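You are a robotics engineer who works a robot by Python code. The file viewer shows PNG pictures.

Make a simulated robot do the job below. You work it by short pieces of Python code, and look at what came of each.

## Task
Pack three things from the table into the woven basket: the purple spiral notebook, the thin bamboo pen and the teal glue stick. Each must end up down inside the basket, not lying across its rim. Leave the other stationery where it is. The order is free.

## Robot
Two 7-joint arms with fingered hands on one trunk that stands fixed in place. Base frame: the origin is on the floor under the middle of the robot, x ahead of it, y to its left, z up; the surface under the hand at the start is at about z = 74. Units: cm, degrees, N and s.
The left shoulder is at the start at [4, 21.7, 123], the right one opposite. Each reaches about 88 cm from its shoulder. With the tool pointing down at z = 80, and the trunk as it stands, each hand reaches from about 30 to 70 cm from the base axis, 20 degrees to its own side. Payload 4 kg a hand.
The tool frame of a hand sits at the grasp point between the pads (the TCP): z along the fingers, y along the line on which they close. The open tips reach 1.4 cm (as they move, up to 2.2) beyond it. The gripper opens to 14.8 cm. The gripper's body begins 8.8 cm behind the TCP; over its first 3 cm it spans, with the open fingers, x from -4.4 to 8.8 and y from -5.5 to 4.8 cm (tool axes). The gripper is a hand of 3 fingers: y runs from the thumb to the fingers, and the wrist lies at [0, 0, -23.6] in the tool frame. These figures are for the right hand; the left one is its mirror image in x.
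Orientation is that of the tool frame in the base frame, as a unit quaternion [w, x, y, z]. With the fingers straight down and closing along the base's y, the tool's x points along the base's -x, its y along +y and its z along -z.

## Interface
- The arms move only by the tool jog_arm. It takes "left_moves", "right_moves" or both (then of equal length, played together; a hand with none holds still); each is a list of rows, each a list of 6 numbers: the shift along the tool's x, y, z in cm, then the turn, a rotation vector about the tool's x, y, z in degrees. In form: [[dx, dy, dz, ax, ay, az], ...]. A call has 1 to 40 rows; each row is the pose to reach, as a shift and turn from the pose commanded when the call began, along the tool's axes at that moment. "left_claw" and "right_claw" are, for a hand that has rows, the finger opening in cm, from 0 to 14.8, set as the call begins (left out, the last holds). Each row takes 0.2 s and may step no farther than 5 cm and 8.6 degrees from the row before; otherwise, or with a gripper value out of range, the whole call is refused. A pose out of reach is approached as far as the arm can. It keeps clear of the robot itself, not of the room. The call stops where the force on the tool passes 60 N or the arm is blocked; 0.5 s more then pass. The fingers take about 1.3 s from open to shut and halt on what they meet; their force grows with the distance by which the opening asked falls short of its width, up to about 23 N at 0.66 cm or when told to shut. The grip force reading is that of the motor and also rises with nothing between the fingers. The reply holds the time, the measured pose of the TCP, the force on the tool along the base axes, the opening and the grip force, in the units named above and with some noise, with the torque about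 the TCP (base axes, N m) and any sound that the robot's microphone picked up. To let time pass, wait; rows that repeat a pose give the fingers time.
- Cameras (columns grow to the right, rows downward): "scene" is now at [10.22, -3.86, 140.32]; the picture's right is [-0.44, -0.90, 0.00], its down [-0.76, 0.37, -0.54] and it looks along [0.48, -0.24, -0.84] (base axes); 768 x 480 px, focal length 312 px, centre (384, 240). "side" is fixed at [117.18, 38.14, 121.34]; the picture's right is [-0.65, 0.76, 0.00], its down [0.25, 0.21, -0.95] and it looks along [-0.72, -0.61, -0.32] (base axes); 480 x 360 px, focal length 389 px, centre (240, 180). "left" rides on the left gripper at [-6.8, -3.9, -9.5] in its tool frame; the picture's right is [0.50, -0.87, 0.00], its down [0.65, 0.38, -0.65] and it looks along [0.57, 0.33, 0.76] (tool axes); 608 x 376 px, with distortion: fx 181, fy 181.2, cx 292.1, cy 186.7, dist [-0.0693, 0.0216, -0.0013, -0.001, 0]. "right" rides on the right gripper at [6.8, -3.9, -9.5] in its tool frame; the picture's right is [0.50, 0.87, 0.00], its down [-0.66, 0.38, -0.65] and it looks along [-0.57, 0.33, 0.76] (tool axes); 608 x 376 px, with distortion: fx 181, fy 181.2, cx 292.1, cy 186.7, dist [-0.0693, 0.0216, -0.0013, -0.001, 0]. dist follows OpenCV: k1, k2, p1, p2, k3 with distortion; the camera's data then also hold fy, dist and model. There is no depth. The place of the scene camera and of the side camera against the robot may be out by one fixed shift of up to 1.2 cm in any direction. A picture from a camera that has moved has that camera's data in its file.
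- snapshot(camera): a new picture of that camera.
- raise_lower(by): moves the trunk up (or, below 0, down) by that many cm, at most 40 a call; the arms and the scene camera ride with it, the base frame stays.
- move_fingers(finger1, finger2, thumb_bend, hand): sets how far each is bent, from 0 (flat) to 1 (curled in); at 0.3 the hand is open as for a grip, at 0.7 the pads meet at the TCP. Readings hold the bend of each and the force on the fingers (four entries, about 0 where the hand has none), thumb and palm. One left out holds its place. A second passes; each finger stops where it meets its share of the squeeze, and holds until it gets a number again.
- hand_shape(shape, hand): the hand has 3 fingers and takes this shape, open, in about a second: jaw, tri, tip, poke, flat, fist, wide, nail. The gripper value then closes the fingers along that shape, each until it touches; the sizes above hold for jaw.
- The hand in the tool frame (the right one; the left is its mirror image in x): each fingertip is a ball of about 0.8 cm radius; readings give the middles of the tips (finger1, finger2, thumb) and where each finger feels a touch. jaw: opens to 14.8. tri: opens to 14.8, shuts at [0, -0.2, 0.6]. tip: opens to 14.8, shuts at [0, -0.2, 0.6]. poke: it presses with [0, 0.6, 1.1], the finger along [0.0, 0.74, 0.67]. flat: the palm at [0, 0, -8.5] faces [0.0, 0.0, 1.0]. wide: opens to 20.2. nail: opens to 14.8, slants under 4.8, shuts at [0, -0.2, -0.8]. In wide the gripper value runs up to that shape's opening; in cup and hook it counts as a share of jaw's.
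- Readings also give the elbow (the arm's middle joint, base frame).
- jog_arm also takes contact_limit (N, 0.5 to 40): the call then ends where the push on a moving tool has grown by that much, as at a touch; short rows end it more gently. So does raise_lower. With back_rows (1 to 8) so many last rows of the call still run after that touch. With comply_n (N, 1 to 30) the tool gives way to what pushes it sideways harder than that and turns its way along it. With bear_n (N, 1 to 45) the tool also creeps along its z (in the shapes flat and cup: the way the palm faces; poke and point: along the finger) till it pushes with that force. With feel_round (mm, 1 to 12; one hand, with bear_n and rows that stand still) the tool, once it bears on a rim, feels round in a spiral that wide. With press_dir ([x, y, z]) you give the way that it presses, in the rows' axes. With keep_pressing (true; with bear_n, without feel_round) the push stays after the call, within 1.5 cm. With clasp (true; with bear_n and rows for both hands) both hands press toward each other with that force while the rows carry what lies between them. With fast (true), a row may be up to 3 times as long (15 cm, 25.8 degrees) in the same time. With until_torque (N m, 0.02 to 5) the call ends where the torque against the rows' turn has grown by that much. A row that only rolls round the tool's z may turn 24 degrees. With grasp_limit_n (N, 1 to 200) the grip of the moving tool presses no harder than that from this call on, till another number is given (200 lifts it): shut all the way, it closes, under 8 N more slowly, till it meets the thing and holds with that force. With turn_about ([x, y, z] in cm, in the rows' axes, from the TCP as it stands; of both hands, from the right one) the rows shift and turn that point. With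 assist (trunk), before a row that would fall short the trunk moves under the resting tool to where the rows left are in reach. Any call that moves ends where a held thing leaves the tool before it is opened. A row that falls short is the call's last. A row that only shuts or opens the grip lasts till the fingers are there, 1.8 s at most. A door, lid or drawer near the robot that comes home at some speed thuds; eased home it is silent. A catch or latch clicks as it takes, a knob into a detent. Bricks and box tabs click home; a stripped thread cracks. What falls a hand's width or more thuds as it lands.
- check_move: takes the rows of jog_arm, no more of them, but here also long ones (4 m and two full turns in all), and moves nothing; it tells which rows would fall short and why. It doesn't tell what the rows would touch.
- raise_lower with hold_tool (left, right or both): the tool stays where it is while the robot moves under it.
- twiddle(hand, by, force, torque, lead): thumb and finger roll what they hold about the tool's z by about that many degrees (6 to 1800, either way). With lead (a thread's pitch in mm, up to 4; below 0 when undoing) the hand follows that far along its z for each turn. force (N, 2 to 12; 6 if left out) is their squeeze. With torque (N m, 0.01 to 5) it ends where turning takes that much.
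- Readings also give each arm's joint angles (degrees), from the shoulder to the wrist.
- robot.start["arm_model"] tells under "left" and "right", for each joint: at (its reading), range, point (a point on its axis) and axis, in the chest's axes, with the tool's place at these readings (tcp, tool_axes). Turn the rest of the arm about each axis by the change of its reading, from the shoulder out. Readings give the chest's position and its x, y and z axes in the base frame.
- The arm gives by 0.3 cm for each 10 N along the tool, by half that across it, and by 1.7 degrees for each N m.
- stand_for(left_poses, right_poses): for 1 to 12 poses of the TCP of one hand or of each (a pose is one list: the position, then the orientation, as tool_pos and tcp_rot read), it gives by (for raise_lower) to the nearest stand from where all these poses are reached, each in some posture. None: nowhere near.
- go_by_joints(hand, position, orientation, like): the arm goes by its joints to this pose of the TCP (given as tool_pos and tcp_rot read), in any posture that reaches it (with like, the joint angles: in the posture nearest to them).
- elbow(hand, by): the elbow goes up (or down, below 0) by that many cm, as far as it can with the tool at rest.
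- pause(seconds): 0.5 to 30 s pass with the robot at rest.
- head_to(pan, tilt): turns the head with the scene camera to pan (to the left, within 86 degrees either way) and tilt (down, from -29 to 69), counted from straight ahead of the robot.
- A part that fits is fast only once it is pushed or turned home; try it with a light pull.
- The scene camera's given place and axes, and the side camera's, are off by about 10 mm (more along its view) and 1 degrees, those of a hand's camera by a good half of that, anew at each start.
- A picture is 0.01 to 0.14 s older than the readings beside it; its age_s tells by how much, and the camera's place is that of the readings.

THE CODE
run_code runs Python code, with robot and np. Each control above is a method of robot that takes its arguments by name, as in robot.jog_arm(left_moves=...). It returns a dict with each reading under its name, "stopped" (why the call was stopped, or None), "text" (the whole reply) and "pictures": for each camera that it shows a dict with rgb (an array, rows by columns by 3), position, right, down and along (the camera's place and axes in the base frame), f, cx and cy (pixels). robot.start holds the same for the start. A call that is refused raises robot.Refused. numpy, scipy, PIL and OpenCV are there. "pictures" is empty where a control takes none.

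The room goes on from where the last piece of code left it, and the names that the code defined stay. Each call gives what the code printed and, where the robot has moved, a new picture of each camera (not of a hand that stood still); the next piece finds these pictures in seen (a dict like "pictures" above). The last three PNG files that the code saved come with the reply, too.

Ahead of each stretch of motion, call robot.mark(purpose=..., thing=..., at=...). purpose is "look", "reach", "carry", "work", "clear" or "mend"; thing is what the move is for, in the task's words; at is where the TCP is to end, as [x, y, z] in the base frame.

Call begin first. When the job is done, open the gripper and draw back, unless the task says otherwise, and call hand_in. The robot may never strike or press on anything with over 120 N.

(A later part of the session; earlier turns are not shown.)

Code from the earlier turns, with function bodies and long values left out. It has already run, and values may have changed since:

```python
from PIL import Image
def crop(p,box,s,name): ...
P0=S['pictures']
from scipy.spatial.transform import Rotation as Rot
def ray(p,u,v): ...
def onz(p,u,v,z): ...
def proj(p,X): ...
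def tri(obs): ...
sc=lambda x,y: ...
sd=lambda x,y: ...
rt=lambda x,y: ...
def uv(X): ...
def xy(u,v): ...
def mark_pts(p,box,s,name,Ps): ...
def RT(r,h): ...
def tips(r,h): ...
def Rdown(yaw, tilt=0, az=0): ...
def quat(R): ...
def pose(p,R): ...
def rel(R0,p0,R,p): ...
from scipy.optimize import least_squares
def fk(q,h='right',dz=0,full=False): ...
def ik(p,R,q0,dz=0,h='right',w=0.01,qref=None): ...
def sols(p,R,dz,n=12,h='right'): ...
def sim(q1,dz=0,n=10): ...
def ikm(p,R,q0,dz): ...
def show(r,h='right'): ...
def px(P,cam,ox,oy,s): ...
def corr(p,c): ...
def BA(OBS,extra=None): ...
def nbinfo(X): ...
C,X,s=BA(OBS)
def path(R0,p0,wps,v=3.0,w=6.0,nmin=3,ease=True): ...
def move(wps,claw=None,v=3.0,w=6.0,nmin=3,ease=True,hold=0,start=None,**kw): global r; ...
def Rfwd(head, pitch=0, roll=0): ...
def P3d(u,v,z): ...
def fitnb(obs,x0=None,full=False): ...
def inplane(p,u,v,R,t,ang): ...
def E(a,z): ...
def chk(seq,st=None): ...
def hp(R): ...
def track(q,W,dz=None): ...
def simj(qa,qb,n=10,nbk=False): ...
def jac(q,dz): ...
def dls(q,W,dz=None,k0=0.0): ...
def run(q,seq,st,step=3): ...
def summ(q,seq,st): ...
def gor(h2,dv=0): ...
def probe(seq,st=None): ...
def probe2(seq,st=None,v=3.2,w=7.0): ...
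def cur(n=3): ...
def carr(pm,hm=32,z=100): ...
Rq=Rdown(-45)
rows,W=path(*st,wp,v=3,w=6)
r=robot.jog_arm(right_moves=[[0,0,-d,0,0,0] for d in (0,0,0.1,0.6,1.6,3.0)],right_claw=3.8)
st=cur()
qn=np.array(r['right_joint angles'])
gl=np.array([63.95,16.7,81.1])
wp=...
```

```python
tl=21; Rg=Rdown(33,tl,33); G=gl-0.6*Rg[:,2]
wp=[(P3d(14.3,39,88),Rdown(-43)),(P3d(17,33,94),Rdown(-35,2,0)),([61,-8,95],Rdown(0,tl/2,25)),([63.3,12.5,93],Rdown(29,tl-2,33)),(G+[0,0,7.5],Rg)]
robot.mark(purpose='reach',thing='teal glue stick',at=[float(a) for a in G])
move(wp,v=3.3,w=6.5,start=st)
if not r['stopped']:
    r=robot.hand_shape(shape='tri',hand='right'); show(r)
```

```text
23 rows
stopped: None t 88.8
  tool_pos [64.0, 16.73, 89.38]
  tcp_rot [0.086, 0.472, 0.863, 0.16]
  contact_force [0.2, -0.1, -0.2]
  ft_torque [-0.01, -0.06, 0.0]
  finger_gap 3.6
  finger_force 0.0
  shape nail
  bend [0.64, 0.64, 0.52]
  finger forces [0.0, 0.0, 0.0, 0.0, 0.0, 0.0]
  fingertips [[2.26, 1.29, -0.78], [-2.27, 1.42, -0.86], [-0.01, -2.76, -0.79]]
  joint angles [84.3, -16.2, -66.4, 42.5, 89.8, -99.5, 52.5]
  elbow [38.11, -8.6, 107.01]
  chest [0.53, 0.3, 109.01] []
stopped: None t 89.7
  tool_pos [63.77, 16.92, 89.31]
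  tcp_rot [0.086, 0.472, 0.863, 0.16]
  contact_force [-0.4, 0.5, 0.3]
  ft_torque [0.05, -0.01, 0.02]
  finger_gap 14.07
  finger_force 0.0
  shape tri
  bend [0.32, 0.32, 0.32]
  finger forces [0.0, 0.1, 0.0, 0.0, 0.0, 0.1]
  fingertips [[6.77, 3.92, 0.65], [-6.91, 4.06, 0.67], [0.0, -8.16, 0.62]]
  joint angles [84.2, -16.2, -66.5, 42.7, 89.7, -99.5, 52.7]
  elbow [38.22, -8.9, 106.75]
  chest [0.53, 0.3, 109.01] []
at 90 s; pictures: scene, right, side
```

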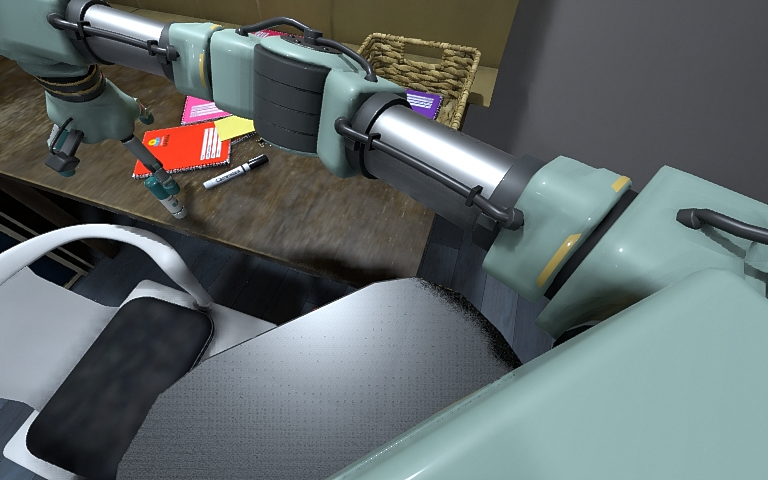

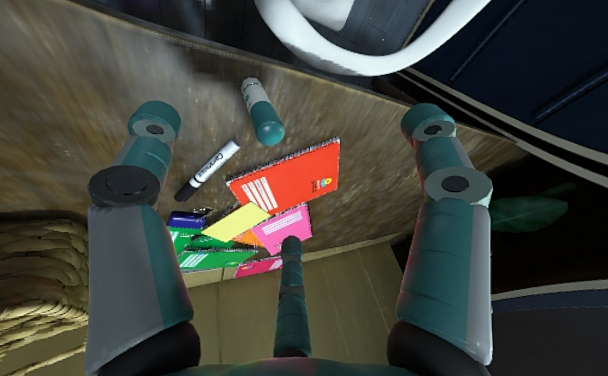

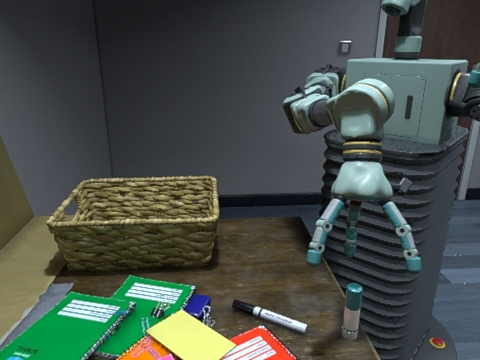

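```python
P11=dict(seen); pr=corr(P11['right'],C['right']); ps=corr(P11['side'],C['side'])
def ring(c,z,R=1.2,n=16): return [(np.array([c[0]+R*np.cos(a),c[1]+R*np.sin(a),z]),.02) for a in np.linspace(0,2*np.pi,n,endpoint=False)]
Rr=ring(gl,83.7)+ring(gl,74)+ring(gl,79.6)
mark_pts(pr,(215,60,315,160),10,'a.png',Rr)
mark_pts(ps,(295,210,435,355),7,'b.png',Rr+[(x,.8) for x in tips(r,'right')])
```

```text
at 90 s; pictures: a.png, b.png
```

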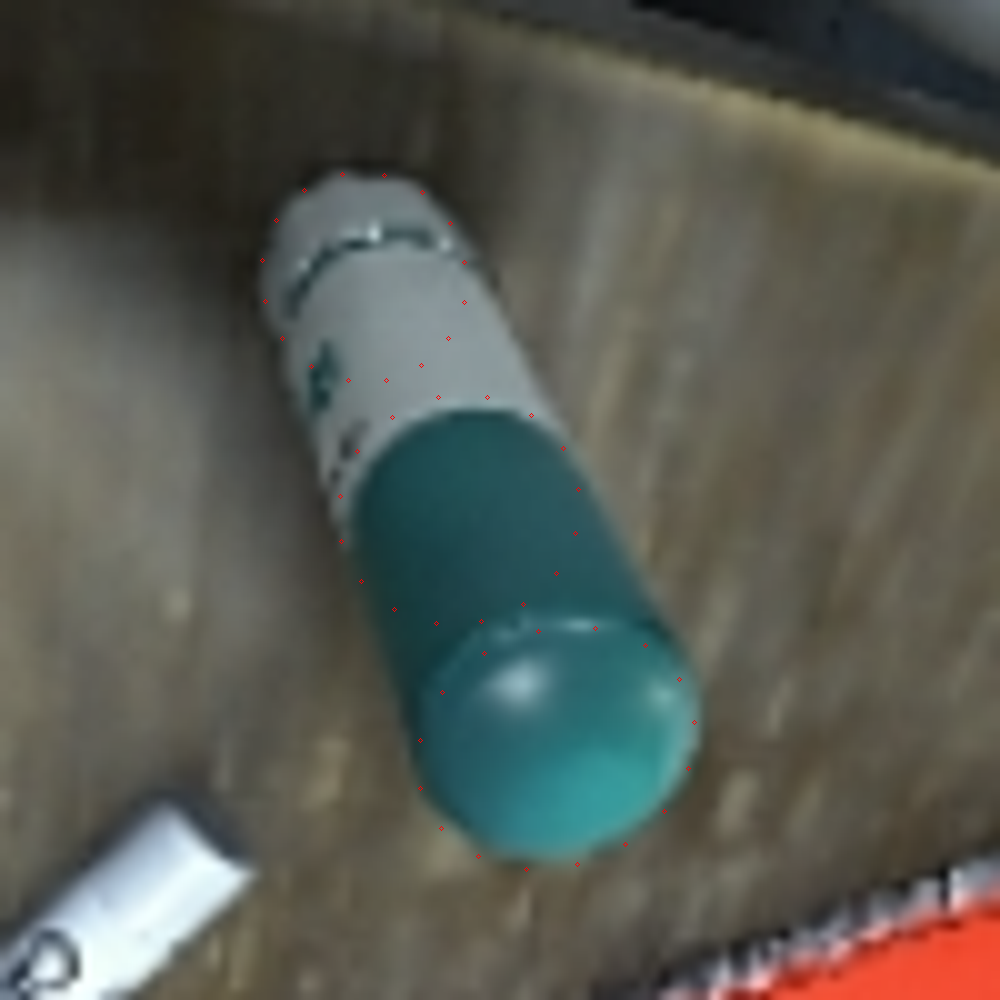

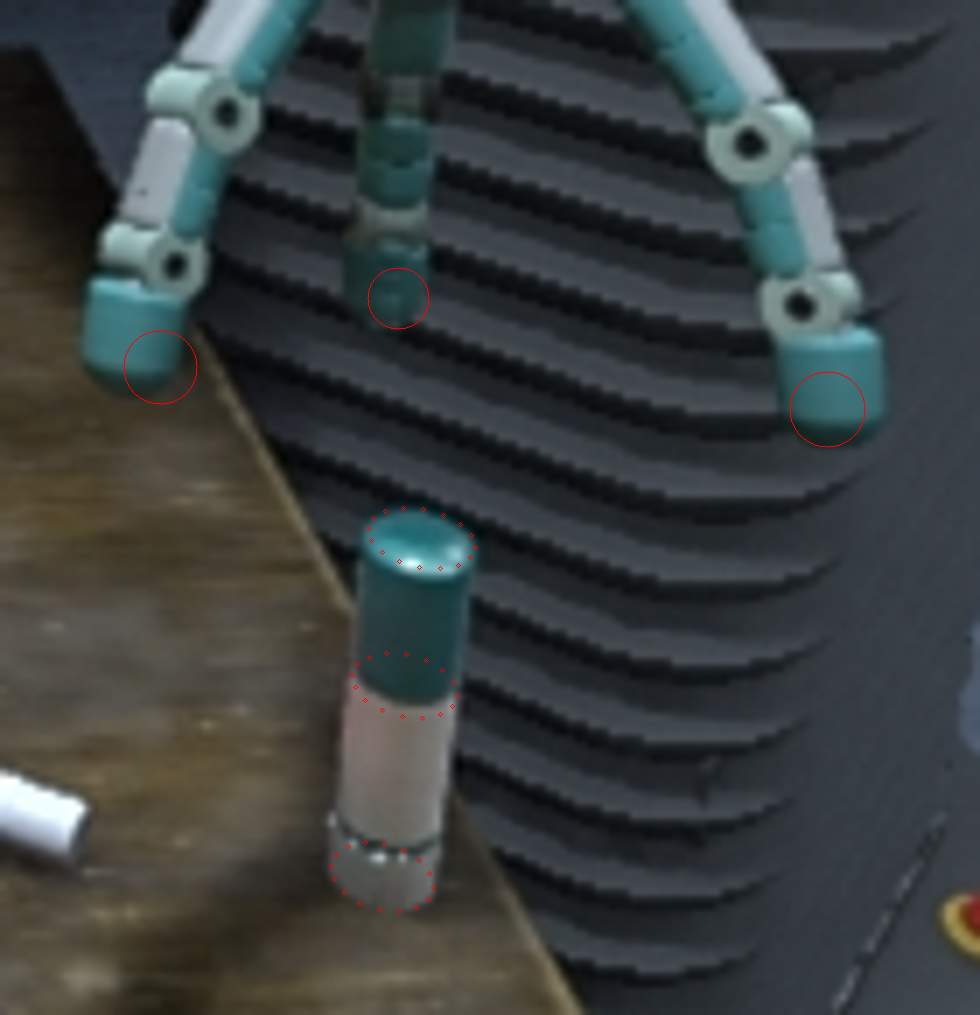

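```python
st=cur(); print(st[1],hp(st[0]))
move([(G,Rg)],claw=6,v=1.5,start=st,hold=1)
st=cur(); print(st[1]-G)
print([(x[2].round(2),np.linalg.norm((x-gl)[:2]).round(2)) for x in tips(r,'right')])
```

```text
[63.85 16.8  89.19] (33, 69, 0)
10 rows
stopped: None t 93.1
  tool_pos [63.76, 16.54, 81.84]
  tcp_rot [0.086, 0.467, 0.865, 0.16]
  contact_force [0.4, 0.0, 0.4]
  ft_torque [-0.01, 0.0, -0.02]
  finger_gap 6.05
  finger_force 0.1
  shape tri
  bend [0.54, 0.54, 0.54]
  finger forces [0.0, 0.1, 0.0, 0.0, 0.0, 0.1]
  fingertips [[3.32, 1.82, 0.51], [-3.24, 1.86, 0.65], [-0.02, -3.81, 0.62]]
  joint angles [76.8, -15.4, -68.9, 42.9, 82.7, -91.7, 48.8]
  elbow [37.76, -9.13, 102.18]
  chest [0.53, 0.3, 109.01] []
[ 0.14 -0.15  0.1 ]
[(np.float64(82.02), np.float64(3.67)), (np.float64(81.9), np.float64(3.7)), (np.float64(79.9), np.float64(3.58))]
at 93 s; pictures: scene, right, side
```

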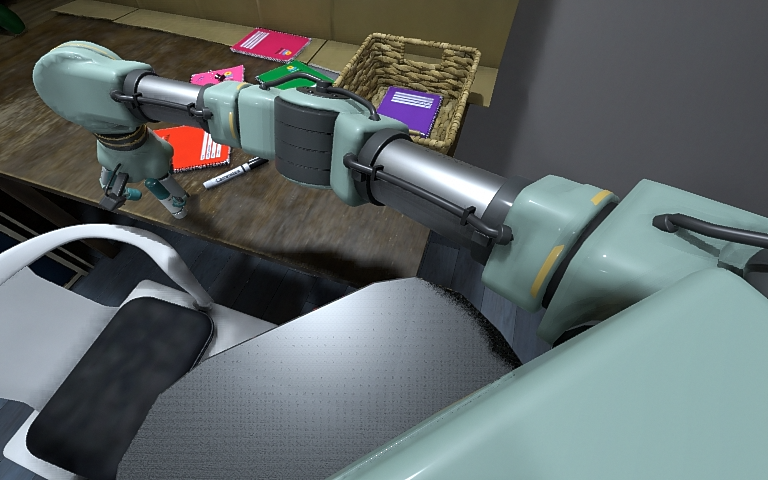

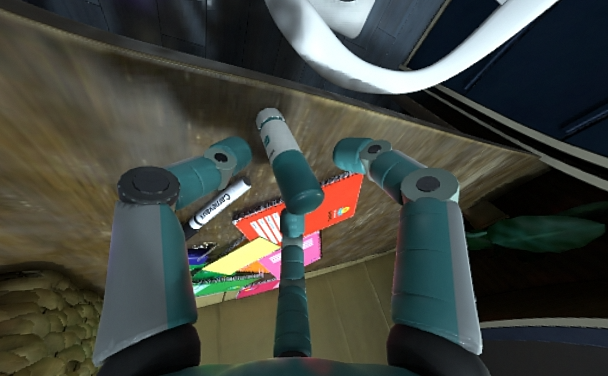

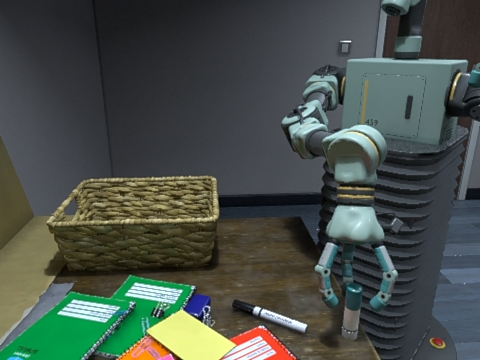

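```python
r=robot.jog_arm(right_moves=[[0]*6],right_claw=0,grasp_limit_n=6); show(r)
```

```text
stopped: None t 95.1
  tool_pos [63.76, 16.51, 81.84]
  tcp_rot [0.086, 0.468, 0.865, 0.159]
  contact_force [-0.7, 0.2, 0.0]
  ft_torque [-0.02, 0.0, 0.0]
  finger_gap 2.22
  finger_force 5.9
  shape tri
  bend [0.62, 0.66, 0.64]
  finger forces [5.2, 5.0, 0.1, 0.0, 4.3, 0.0]
  fingertips [[1.99, 1.07, 0.56], [-1.25, 0.71, 0.47], [0.0, -1.75, 0.48]]
  joint angles [76.8, -15.4, -68.9, 42.9, 82.7, -91.7, 48.8]
  elbow [37.76, -9.13, 102.18]
  chest [0.54, 0.3, 109.01] [('right_touch', [[1.53, 0.75, 0.42], [-0.71, 0.54, 0.47], [0.12, -1.19, 0.79]])]
at 95 s; pictures: scene, right, side
```

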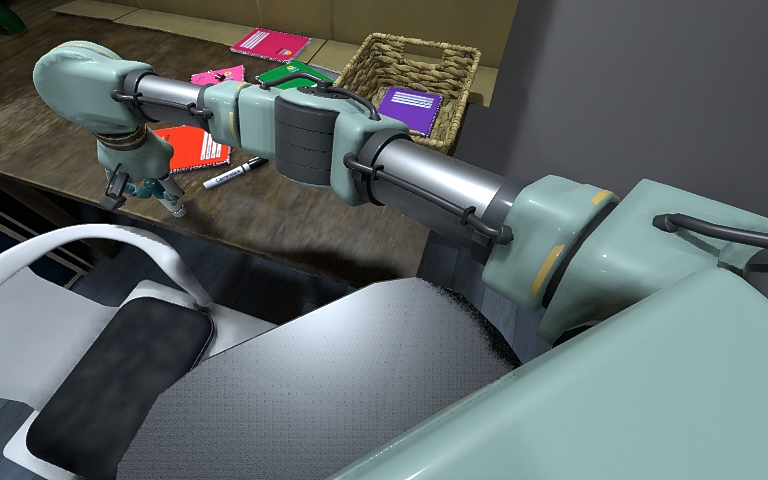

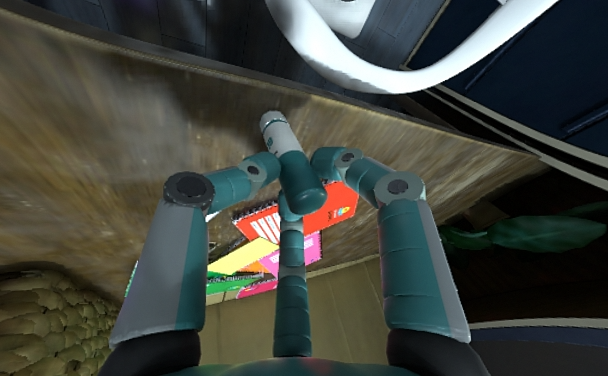

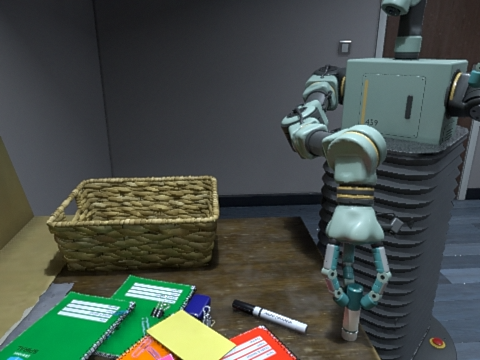

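```python
robot.mark(purpose='carry',thing='teal glue stick',at=[float(a) for a in P3d(14,48,83.4)])
st=cur(); G0=st
move([(st[1]+[0,-.2,2.5],st[0]),(st[1]+[0,-2.5,7],st[0])],v=1.6,start=st)
P12=dict(seen); R12=r
crop(P12['right'],(220,80,370,240),7,'a.png')
crop(P12['side'],(290,200,400,320),8,'b.png')
```

```text
8 rows
stopped: None t 97.2
  tool_pos [63.71, 13.93, 88.75]
  tcp_rot [0.087, 0.467, 0.865, 0.16]
  contact_force [-0.5, 0.6, -0.2]
  ft_torque [0.01, 0.0, -0.02]
  finger_gap 2.17
  finger_force 5.7
  shape tri
  bend [0.62, 0.66, 0.64]
  finger forces [5.4, 5.1, 0.0, 0.0, 4.2, 0.1]
  fingertips [[1.99, 1.07, 0.56], [-1.36, 0.7, 0.61], [0.0, -1.75, 0.48]]
  joint angles [81.7, -10.5, -65.4, 51.8, 90.3, -103.0, 55.7]
  elbow [39.33, -11.88, 105.25]
  chest [0.53, 0.28, 109.01] [('right_touch', [[1.51, 0.86, 0.49], [-0.78, 0.6, 0.54], [0.06, -1.17, 0.71]])]
at 97 s; pictures: scene, right, side, a.png, b.png
```

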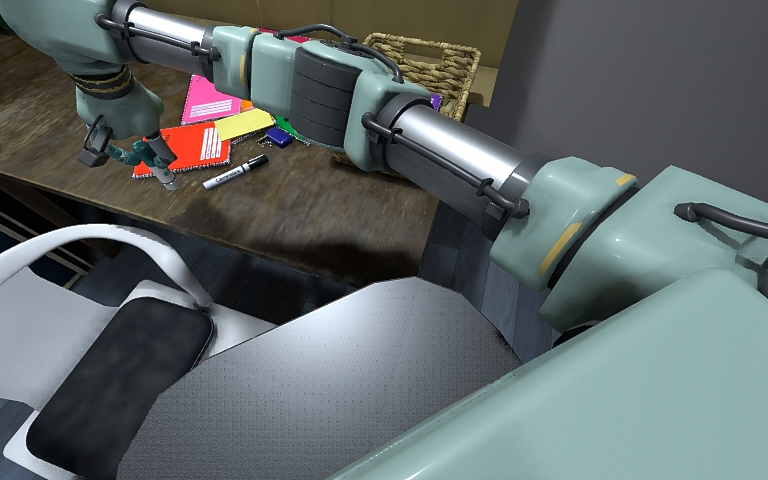

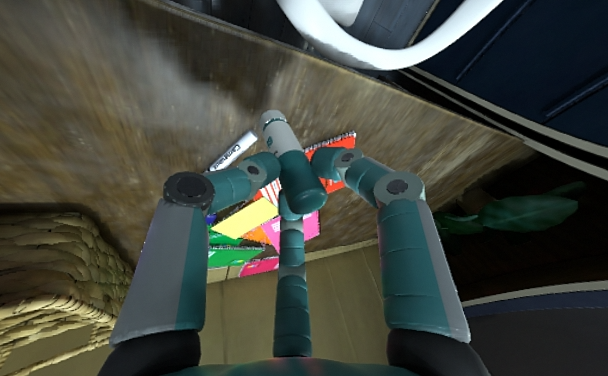

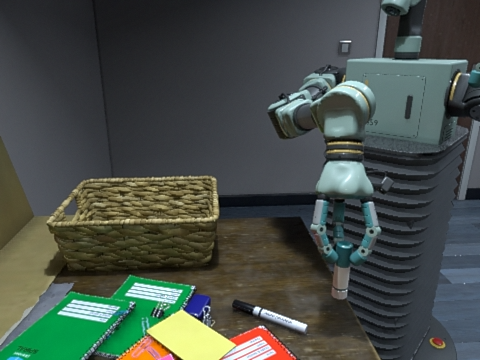

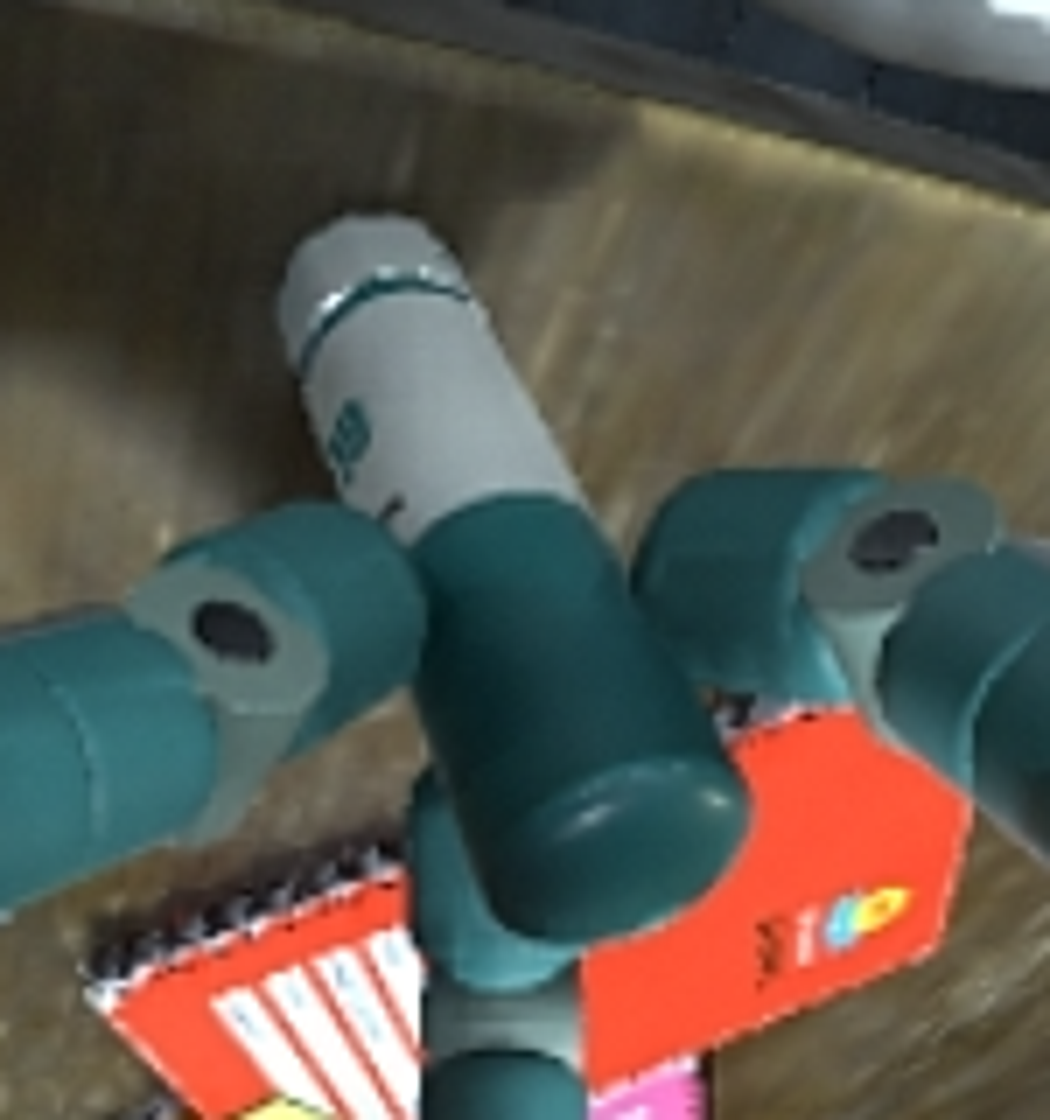

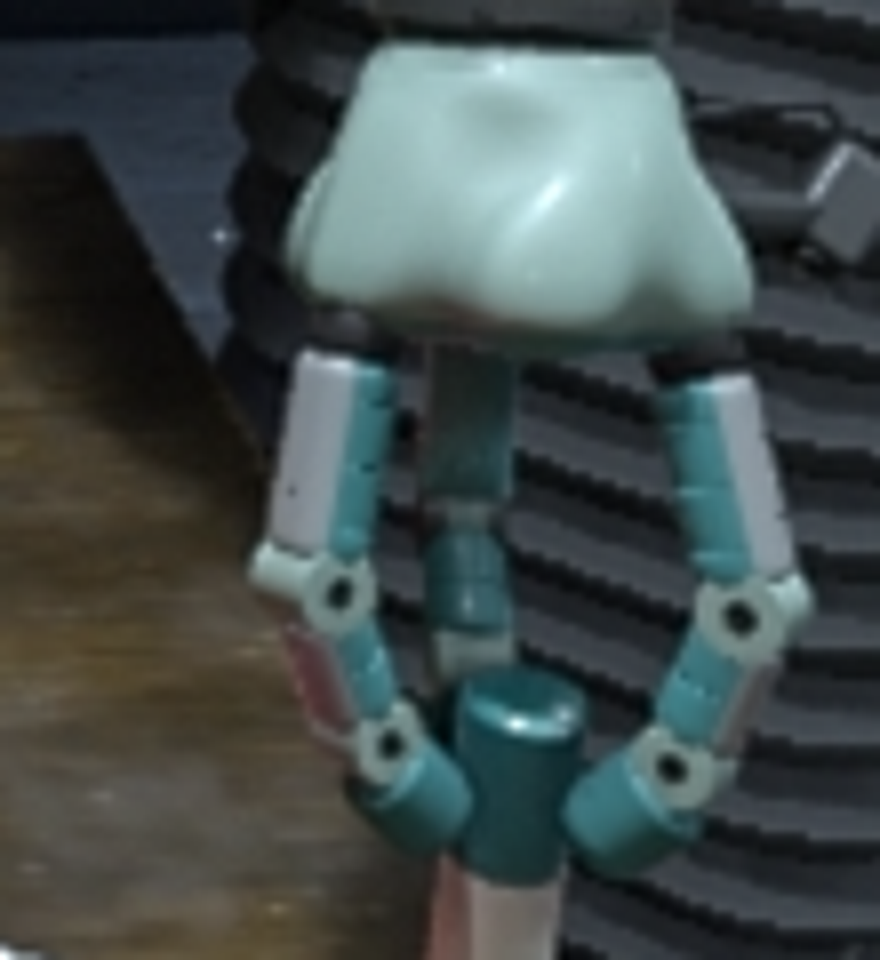

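```python
st=cur(); pr=corr(P12['right'],C['right']); ps=corr(P12['side'],C['side'])
def f(x):
    T=x[:3];B=x[3:]; d=(B-T)/np.linalg.norm(B-T); c=st[1]+st[0]@np.array([.33,.05,.55]); e=(c-T)-((c-T)@d)*d
    return np.r_[proj(pr,T)-[220+628/7-.5,80+848/7-.5],proj(pr,B)-[220+375/7-.5,80+312/7-.5],(proj(ps,T)-[290+522/8-.5,200+700/8-.5])*.7,(proj(ps,B)-[339,294])*.5,(np.linalg.norm(B-T)-9.7)*10,e*5,(B[2]-(74+st[1][2]-G0[1][2]))*8]
s=least_squares(f,np.r_[st[1]+[0,0,2],st[1]+[0,0,-7.7]]); T,B=s.x[:3],s.x[3:]; d=(B-T)/np.linalg.norm(B-T)
print(T,B,d,np.degrees(np.arccos(-d[2])),s.fun)
dT=st[0].T@d; BT=st[0].T@(B-st[1]); print(dT,BT)
# placing orientation: stick plumb, hand leaning away from the shoulder
Rfix=Rot.align_vectors([[0,0,-1]],[d])[0].as_matrix()@st[0]
def Rturn(a): return Rot.from_euler('z',a,degrees=True).as_matrix()@Rfix
Rpl=Rturn(-55); Bt=P3d(14,47,75.65); ppl=Bt-Rpl@BT; print(ppl,uv(ppl),hp(Rpl))
wp=[([63.5,8,97],Rturn(-6)),([64,-10,100.5],Rturn(-25)),(np.r_[ppl[:2]+[-2.5,6],100],Rturn(-48)),(np.r_[ppl[:2],93],Rpl),(ppl+[0,0,1.2],Rpl)]
rows,W=path(*st,wp,v=3,w=6); qn=np.array(r['right_joint angles'])
print(summ(qn,wp,st)); print(robot.check_move(right_moves=rows+[rel(*st,Rpl,ppl-[0,0,.5])])['text'].split('\n')[0])
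print([(*uv(p+R@BT).round().tolist(),float((p+R@BT)[2].round(1))) for p,R in W])
```

```text
[62.36 16.98 85.15] [61.99 17.17 77.86] [-0.05  0.03 -1.  ] 3.304350320181028 [ -0.04  11.65  -1.24  -1.79   4.63  -8.32   9.93   8.71 -23.97   6.48 -13.75  -0.69 -25.2 ]
[ 0.05 -0.38  0.92] [ 3.85 -3.56 10.32]
[ 68.37 -41.97  86.72] [10.68 47.69] (-28, 67, -3)
(array([  78.,   39.,  -61.,   61.,   88., -106.,   70.]), np.float64(0.0), 106, 5)
every row is in reach
[(48.0, 2.0, 78.6), (47.0, 2.0, 80.2), (46.0, 3.0, 82.5), (45.0, 5.0, 84.7), (44.0, 6.0, 86.0), (43.0, 8.0, 86.9), (41.0, 10.0, 87.7), (39.0, 12.0, 88.4), (37.0, 14.0, 88.9), (35.0, 17.0, 89.2), (33.0, 19.0, 89.4), (32.0, 21.0, 89.4), (30.0, 24.0, 89.4), (28.0, 26.0, 89.4), (26.0, 28.0, 89.4), (24.0, 31.0, 89.3), (22.0, 33.0, 89.3), (20.0, 35.0, 89.2), (18.0, 38.0, 89.1), (17.0, 40.0, 89.0), (16.0, 42.0, 88.6), (15.0, 44.0, 86.8), (14.0, 46.0, 84.2), (14.0, 47.0, 81.6), (14.0, 47.0, 79.3), (14.0, 47.0, 77.6), (14.0, 47.0, 76.9)]
at 97 s; pictures: scene, side
```

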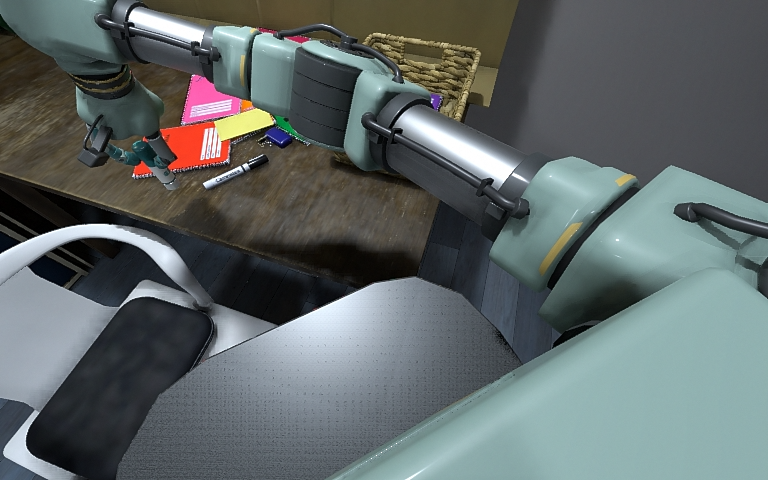

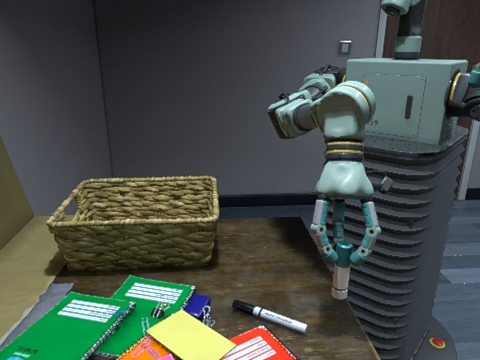

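```python
P13={c:robot.snapshot(camera=c)['pictures'][c] for c in ('right','side','scene')}
pr=corr(P13['right'],C['right']); ps=corr(P13['side'],C['side']); st=cur()
def f(x):
    T=x[:3];B=x[3:]; d=(B-T)/np.linalg.norm(B-T); c=st[1]+st[0]@np.array([.33,.05,.55]); e=(c-T)-((c-T)@d)*d
    return np.r_[proj(pr,T)-[220+628/7-.5,80+848/7-.5],proj(pr,B)-[220+375/7-.5,80+312/7-.5],(proj(ps,T)-[344,245.5])*.5,(proj(ps,B)-[339,294])*.5,(np.linalg.norm(B-T)-9.7)*10,e*5,(B[2]-(74+st[1][2]-G0[1][2]))*8]
s=least_squares(f,np.r_[st[1]+[0,0,2],st[1]+[0,0,-7.7]]); T,B=s.x[:3],s.x[3:]; d=(B-T)/np.linalg.norm(B-T)
print(T,B,d,np.degrees(np.arccos(-d[2])),s.fun)
Rr=ring(T,T[2])+ring(B,B[2])
mark_pts(pr,(220,80,370,240),7,'a.png',Rr); mark_pts(ps,(300,210,390,310),9,'b.png',Rr); mark_pts(corr(P13['scene'],C['scene']),(100,110,210,210),9,'c.png',Rr)
```

```text
[63.81 14.31 90.69] [64.59 14.12 81.05] [ 0.08 -0.02 -1.  ] 4.730096302219859 [-0.22 -0.01 -0.13 -0.37  0.69 -1.14 -0.98  0.85 -0.22 -0.89 -0.6  -0.06  0.32]
at 97 s; pictures: a.png, b.png, c.png
```

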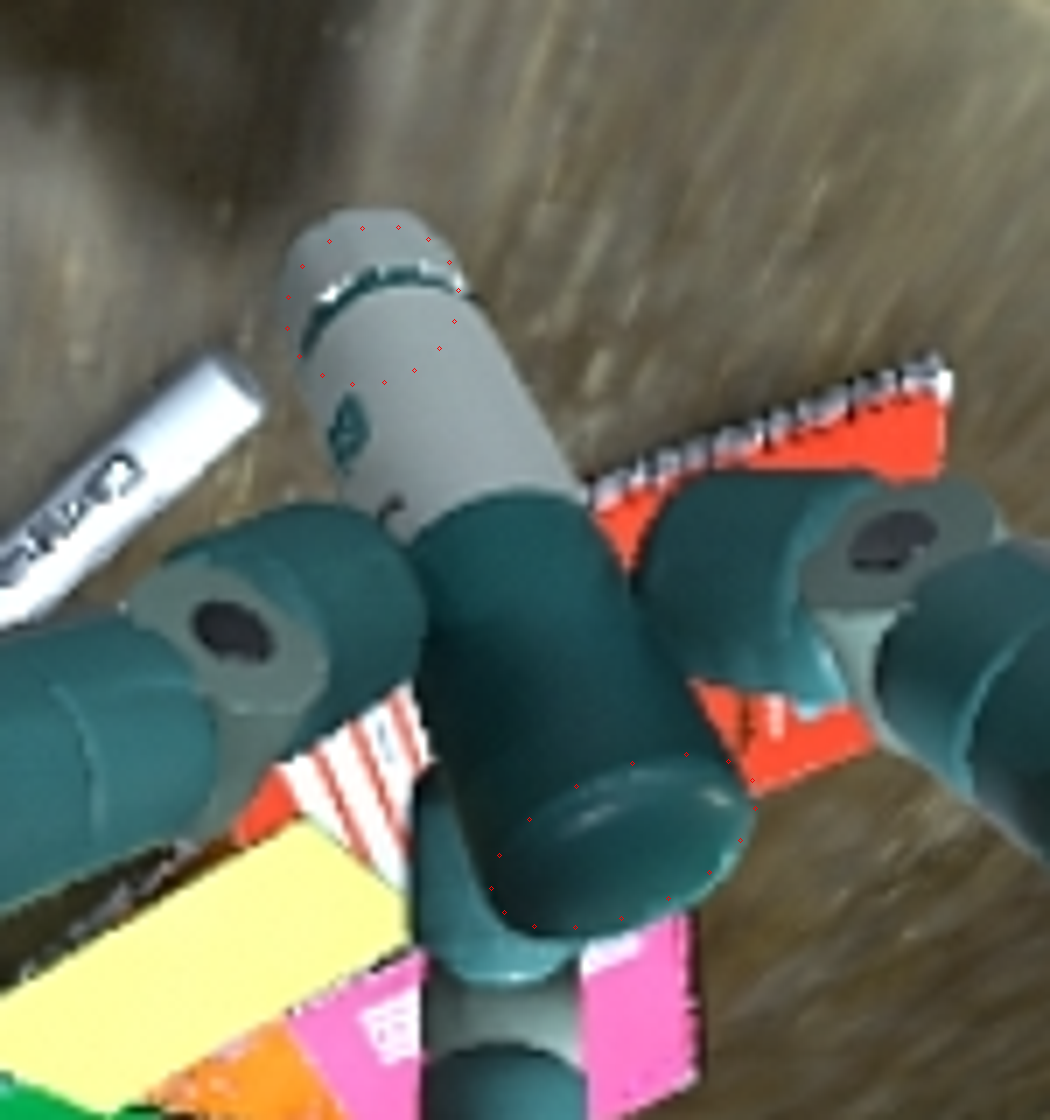

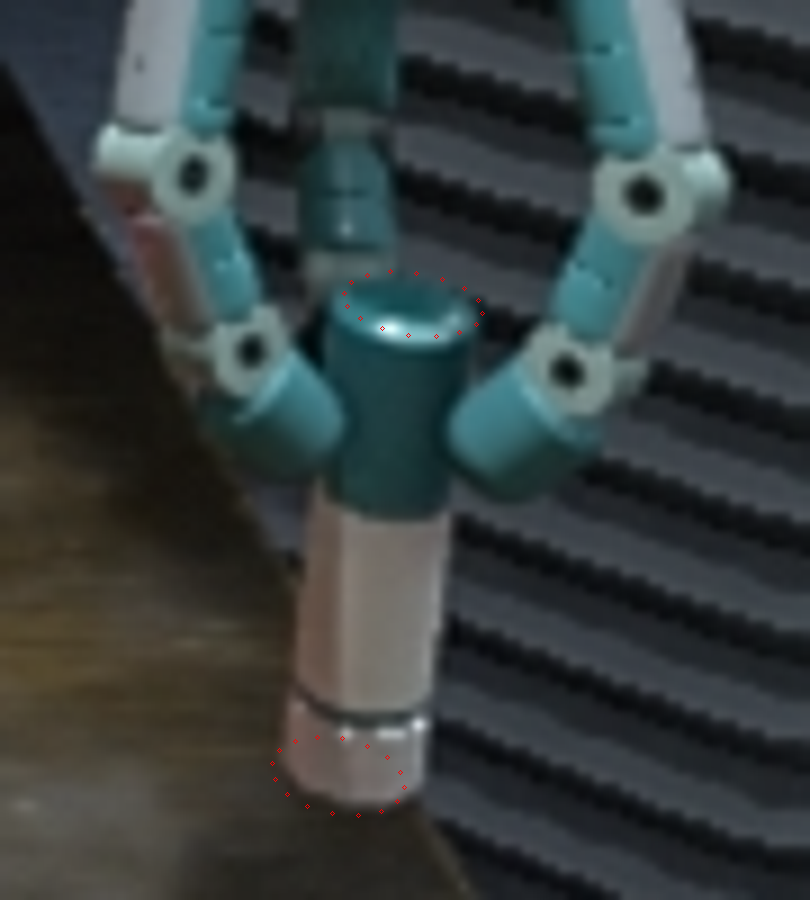

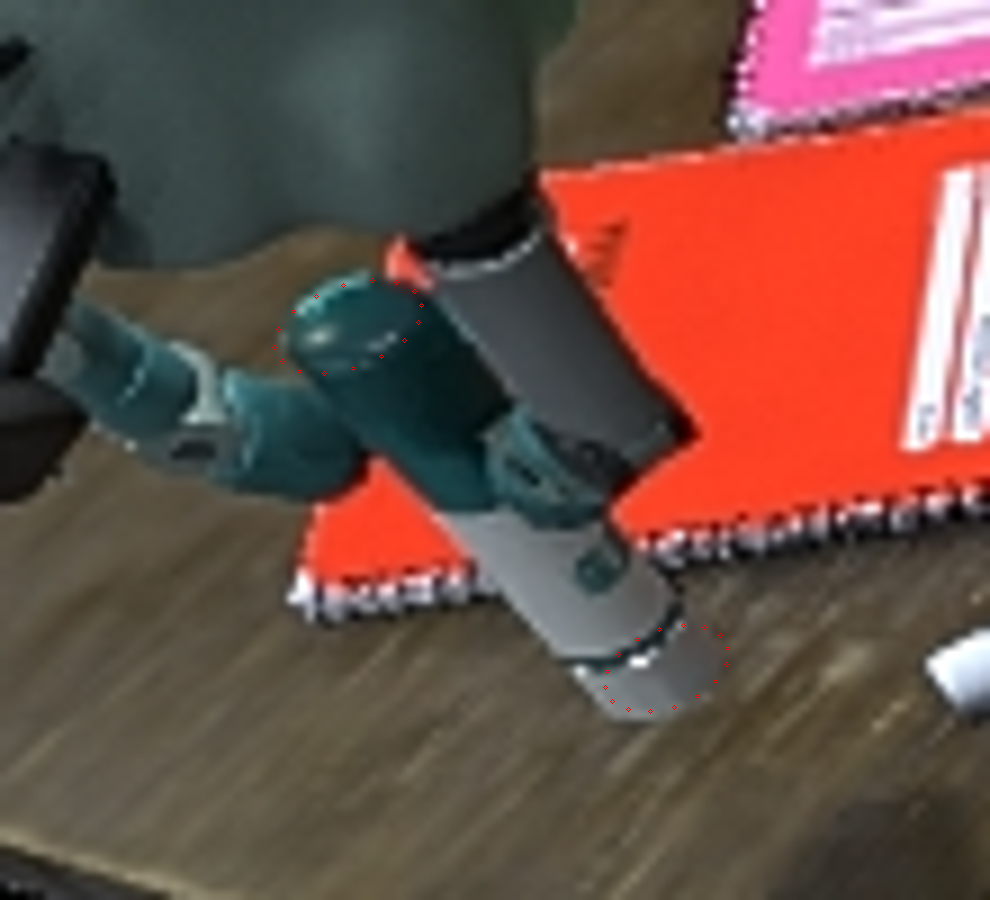

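```python
d=np.array([.047,.018,-1]); d/=np.linalg.norm(d); B=np.array([64.35,14.35,81.0])
BT=st[0].T@(B-st[1])
Rfix=Rot.align_vectors([[0,0,-1]],[d])[0].as_matrix()@st[0]
Rpl=Rturn(-55); Bt=P3d(14,47,75.65); ppl=Bt-Rpl@BT; print(ppl,uv(ppl),hp(Rpl),BT)
wp=[([63.7,8,96],Rturn(-6)),([64.5,-10,99.5],Rturn(-25)),(np.r_[ppl[:2]+[-2.5,6],98.5],Rturn(-48)),(np.r_[ppl[:2],92],Rpl),(ppl+[0,0,1.2],Rpl)]
rows,W=path(*st,wp,v=3,w=6)
print([(*uv(p+R@BT).round().tolist(),float((p+R@BT)[2].round(1))) for p,R in W])
t=robot.check_move(right_moves=rows+[rel(*st,Rpl,ppl-[0,0,.5])])['text'].split('\n')[0]; print(t,summ(qn,wp,st))
if t.startswith('every'):
    r=robot.jog_arm(right_moves=rows); show(r)
```

```text
[ 69.74 -39.26  83.44] [13.56 46.74] (-20, 72, 1) [ 0.2  -2.03  7.54]
[(47.0, 5.0, 81.7), (47.0, 6.0, 83.3), (46.0, 7.0, 85.5), (44.0, 8.0, 87.5), (42.0, 10.0, 88.6), (41.0, 11.0, 89.5), (39.0, 14.0, 90.3), (37.0, 16.0, 90.9), (35.0, 18.0, 91.3), (33.0, 20.0, 91.6), (31.0, 23.0, 91.7), (29.0, 25.0, 91.7), (27.0, 27.0, 91.6), (25.0, 30.0, 91.6), (23.0, 32.0, 91.5), (21.0, 35.0, 91.3), (19.0, 37.0, 91.2), (18.0, 39.0, 90.9), (16.0, 41.0, 90.7), (15.0, 43.0, 89.5), (14.0, 46.0, 87.1), (14.0, 47.0, 84.5), (14.0, 47.0, 81.9), (14.0, 47.0, 79.4), (14.0, 47.0, 77.7), (14.0, 47.0, 76.9)]
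every row is in reach (array([  77.,   34.,  -60.,   51.,   89., -102.,   65.]), np.float64(0.0), 102, 6)
stopped: None t 103.7
  tool_pos [69.58, -39.01, 84.65]
  tcp_rot [0.126, 0.819, 0.551, 0.094]
  contact_force [-0.4, -0.5, -1.2]
  ft_torque [-0.01, -0.02, 0.0]
  finger_gap 2.18
  finger_force 3.9
  shape tri
  bend [0.62, 0.66, 0.64]
  finger forces [4.1, 3.3, 0.1, 0.0, 3.2, 0.1]
  fingertips [[1.99, 1.07, 0.56], [-1.42, 0.72, 0.61], [0.0, -1.65, 0.44]]
  joint angles [76.9, 35.6, -62.2, 54.5, 90.8, -101.6, 67.8]
  elbow [34.75, -40.87, 103.72]
  chest [0.56, 0.02, 109.44] [('right_touch', [[1.51, 0.83, 0.52], [-0.76, 0.62, 0.52], [0.11, -1.18, 0.7]])]
at 104 s; pictures: scene, right, side
```

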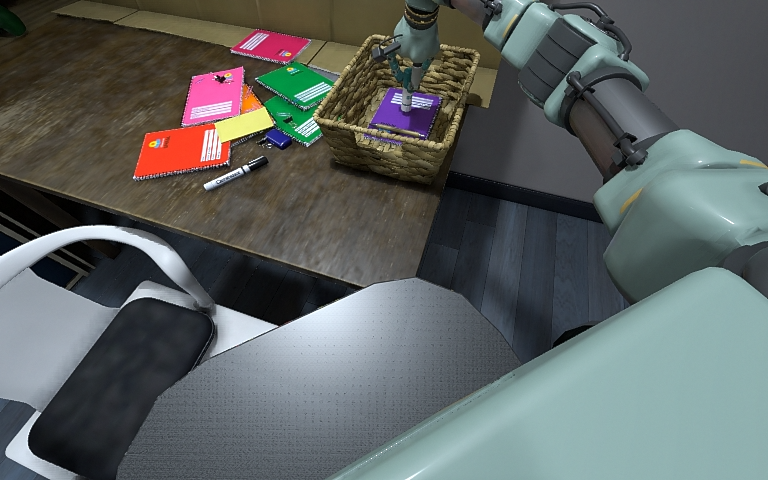

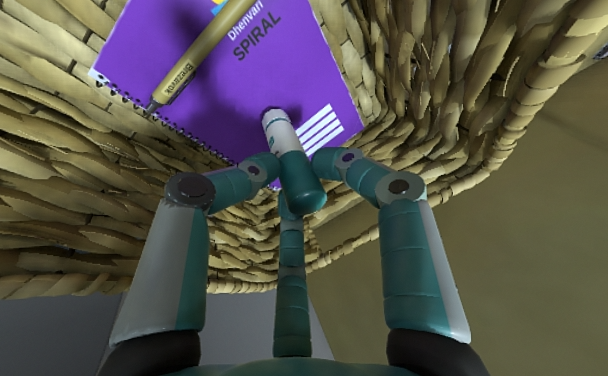

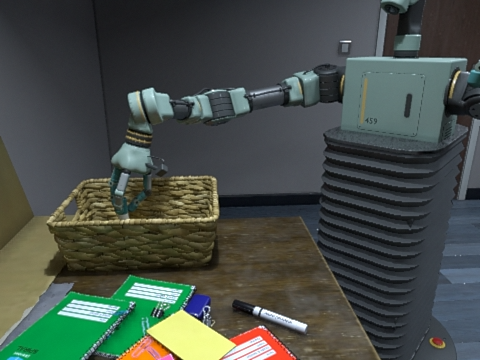

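```python
st=cur()
rows=[rel(*st,st[0],st[1]-[0,0,z]) for z in (0.3,0.6,0.8,1.0,1.15,1.3,1.45,1.6)]
r=robot.jog_arm(right_moves=rows,contact_limit=1.5); show(r)
```

```text
stopped: stopped in row 8 (right hand): the force on the tool changed by as much as was asked; the commanded pose now lies on the row's line, as far along as the tool got t 105.9
  tool_pos [69.51, -39.01, 83.41]
  tcp_rot [0.127, 0.819, 0.551, 0.095]
  contact_force [0.7, 0.1, 0.8]
  ft_torque [0.02, -0.03, -0.03]
  finger_gap 2.17
  finger_force 5.0
  shape tri
  bend [0.62, 0.66, 0.64]
  finger forces [4.0, 3.8, 0.0, 0.1, 3.1, 0.0]
  fingertips [[1.99, 1.07, 0.56], [-1.28, 0.79, 0.6], [0.0, -1.65, 0.44]]
  joint angles [75.7, 35.6, -62.1, 54.5, 89.7, -100.0, 67.2]
  elbow [34.6, -40.96, 103.05]
  chest [0.55, 0.02, 109.44] [('right_touch', [[1.47, 0.83, 0.47], [-0.64, 0.57, 0.47], [0.12, -1.13, 0.72]])]
at 106 s; pictures: scene, right, side
```

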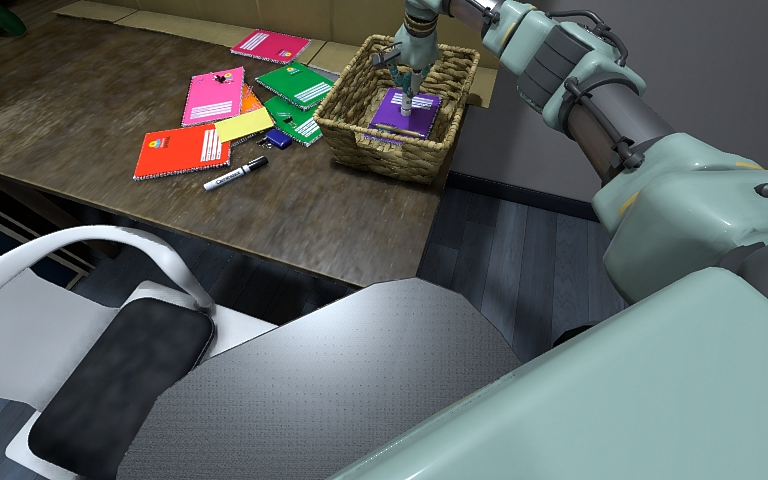

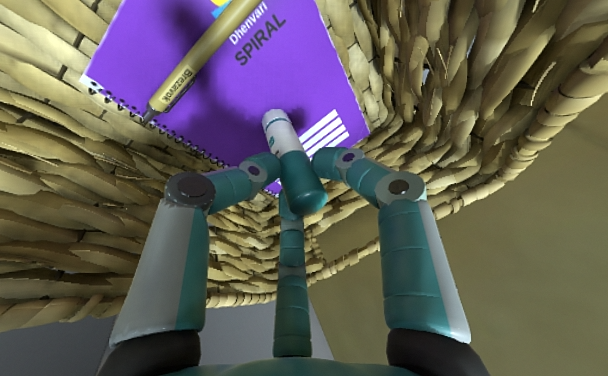

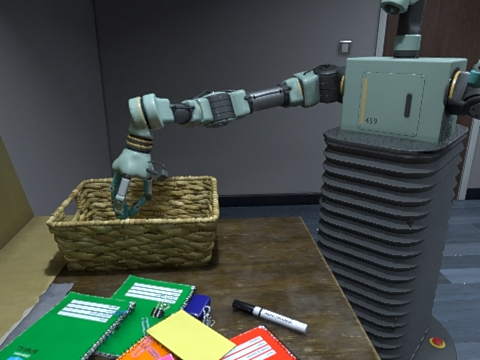

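```python
st=cur(); endp=np.array([57,-36,104.])
robot.mark(purpose='clear',thing='teal glue stick',at=[float(a) for a in endp])
rows,W=path(*st,[(st[1]+[0,0,7],st[0]),(st[1]+[-2,.5,14],st[0]),(endp,st[0])],v=2.8)
rows=[[0]*6]*3+rows
t=robot.check_move(right_moves=rows)['text'].split('\n')[0]; print(t)
if t.startswith('every'):
    r=robot.jog_arm(right_moves=rows,right_claw=10); show(r)
```

```text
every row is in reach
stopped: None t 110.9
  tool_pos [57.0, -35.74, 103.97]
  tcp_rot [0.127, 0.819, 0.551, 0.095]
  contact_force [0.2, -0.2, -0.9]
  ft_torque [0.01, 0.01, -0.02]
  finger_gap 9.96
  finger_force 0.0
  shape tri
  bend [0.43, 0.43, 0.44]
  finger forces [0.0, 0.1, 0.1, 0.0, 0.0, 0.0]
  fingertips [[5.02, 2.96, 0.63], [-4.99, 2.88, 0.55], [-0.04, -5.93, 0.67]]
  joint angles [99.3, 50.3, -72.0, 90.0, 128.9, -133.2, 107.6]
  elbow [29.02, -47.83, 114.48]
  chest [0.42, -0.02, 109.46] []
at 111 s; pictures: scene, right, side
```

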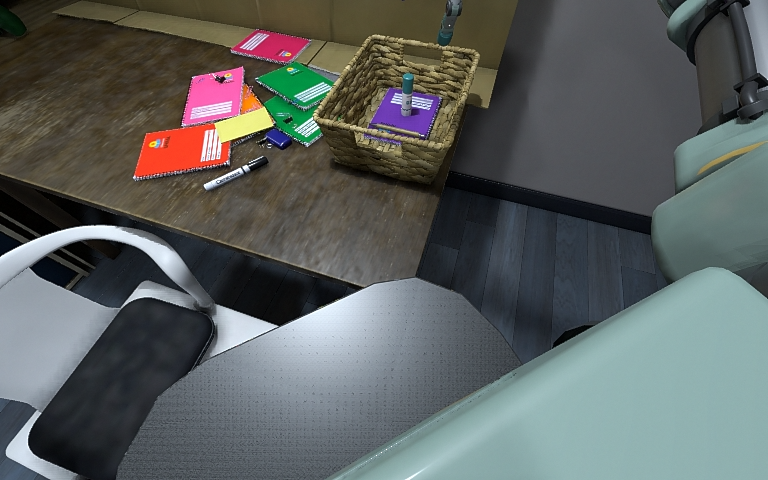

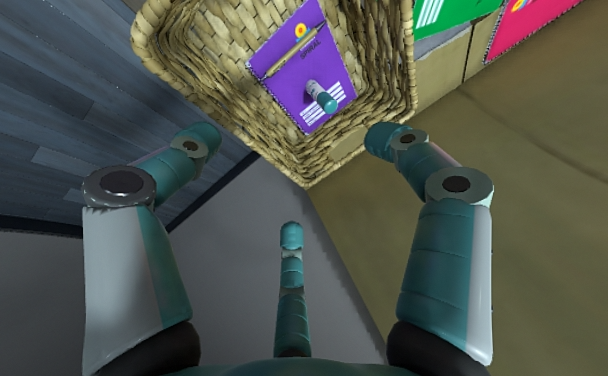

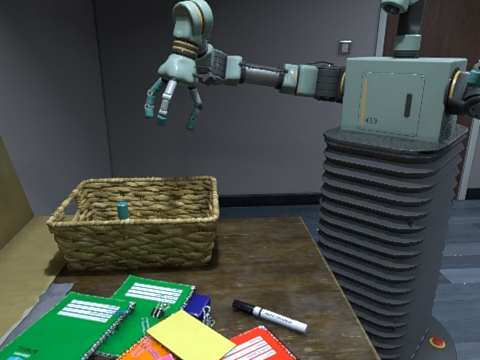

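```python
PF={c:robot.snapshot(camera=c)['pictures'][c] for c in ('right','side','scene')}
print('glue top',tri([(corr(PF['scene'],C['scene']),408.5,75.5),(corr(PF['side'],C['side']),122,203.5),(corr(PF['right'],C['right']),331,106)]))
a=P0['side']['rgb'][165:360,0:400]; b=PF['side']['rgb'][165:360,0:400]
Image.fromarray(np.vstack([a,b])).resize((1200,1170),Image.BICUBIC).save('a.png')
crop(PF['right'],(120,0,430,200),4,'b.png')
crop(PF['scene'],(120,20,500,200),3,'c.png')
```

```text
glue top (array([ 70.14, -38.99,  85.22]), [0.16, 0.06, 0.17])
at 111 s; pictures: a.png, b.png, c.png
```

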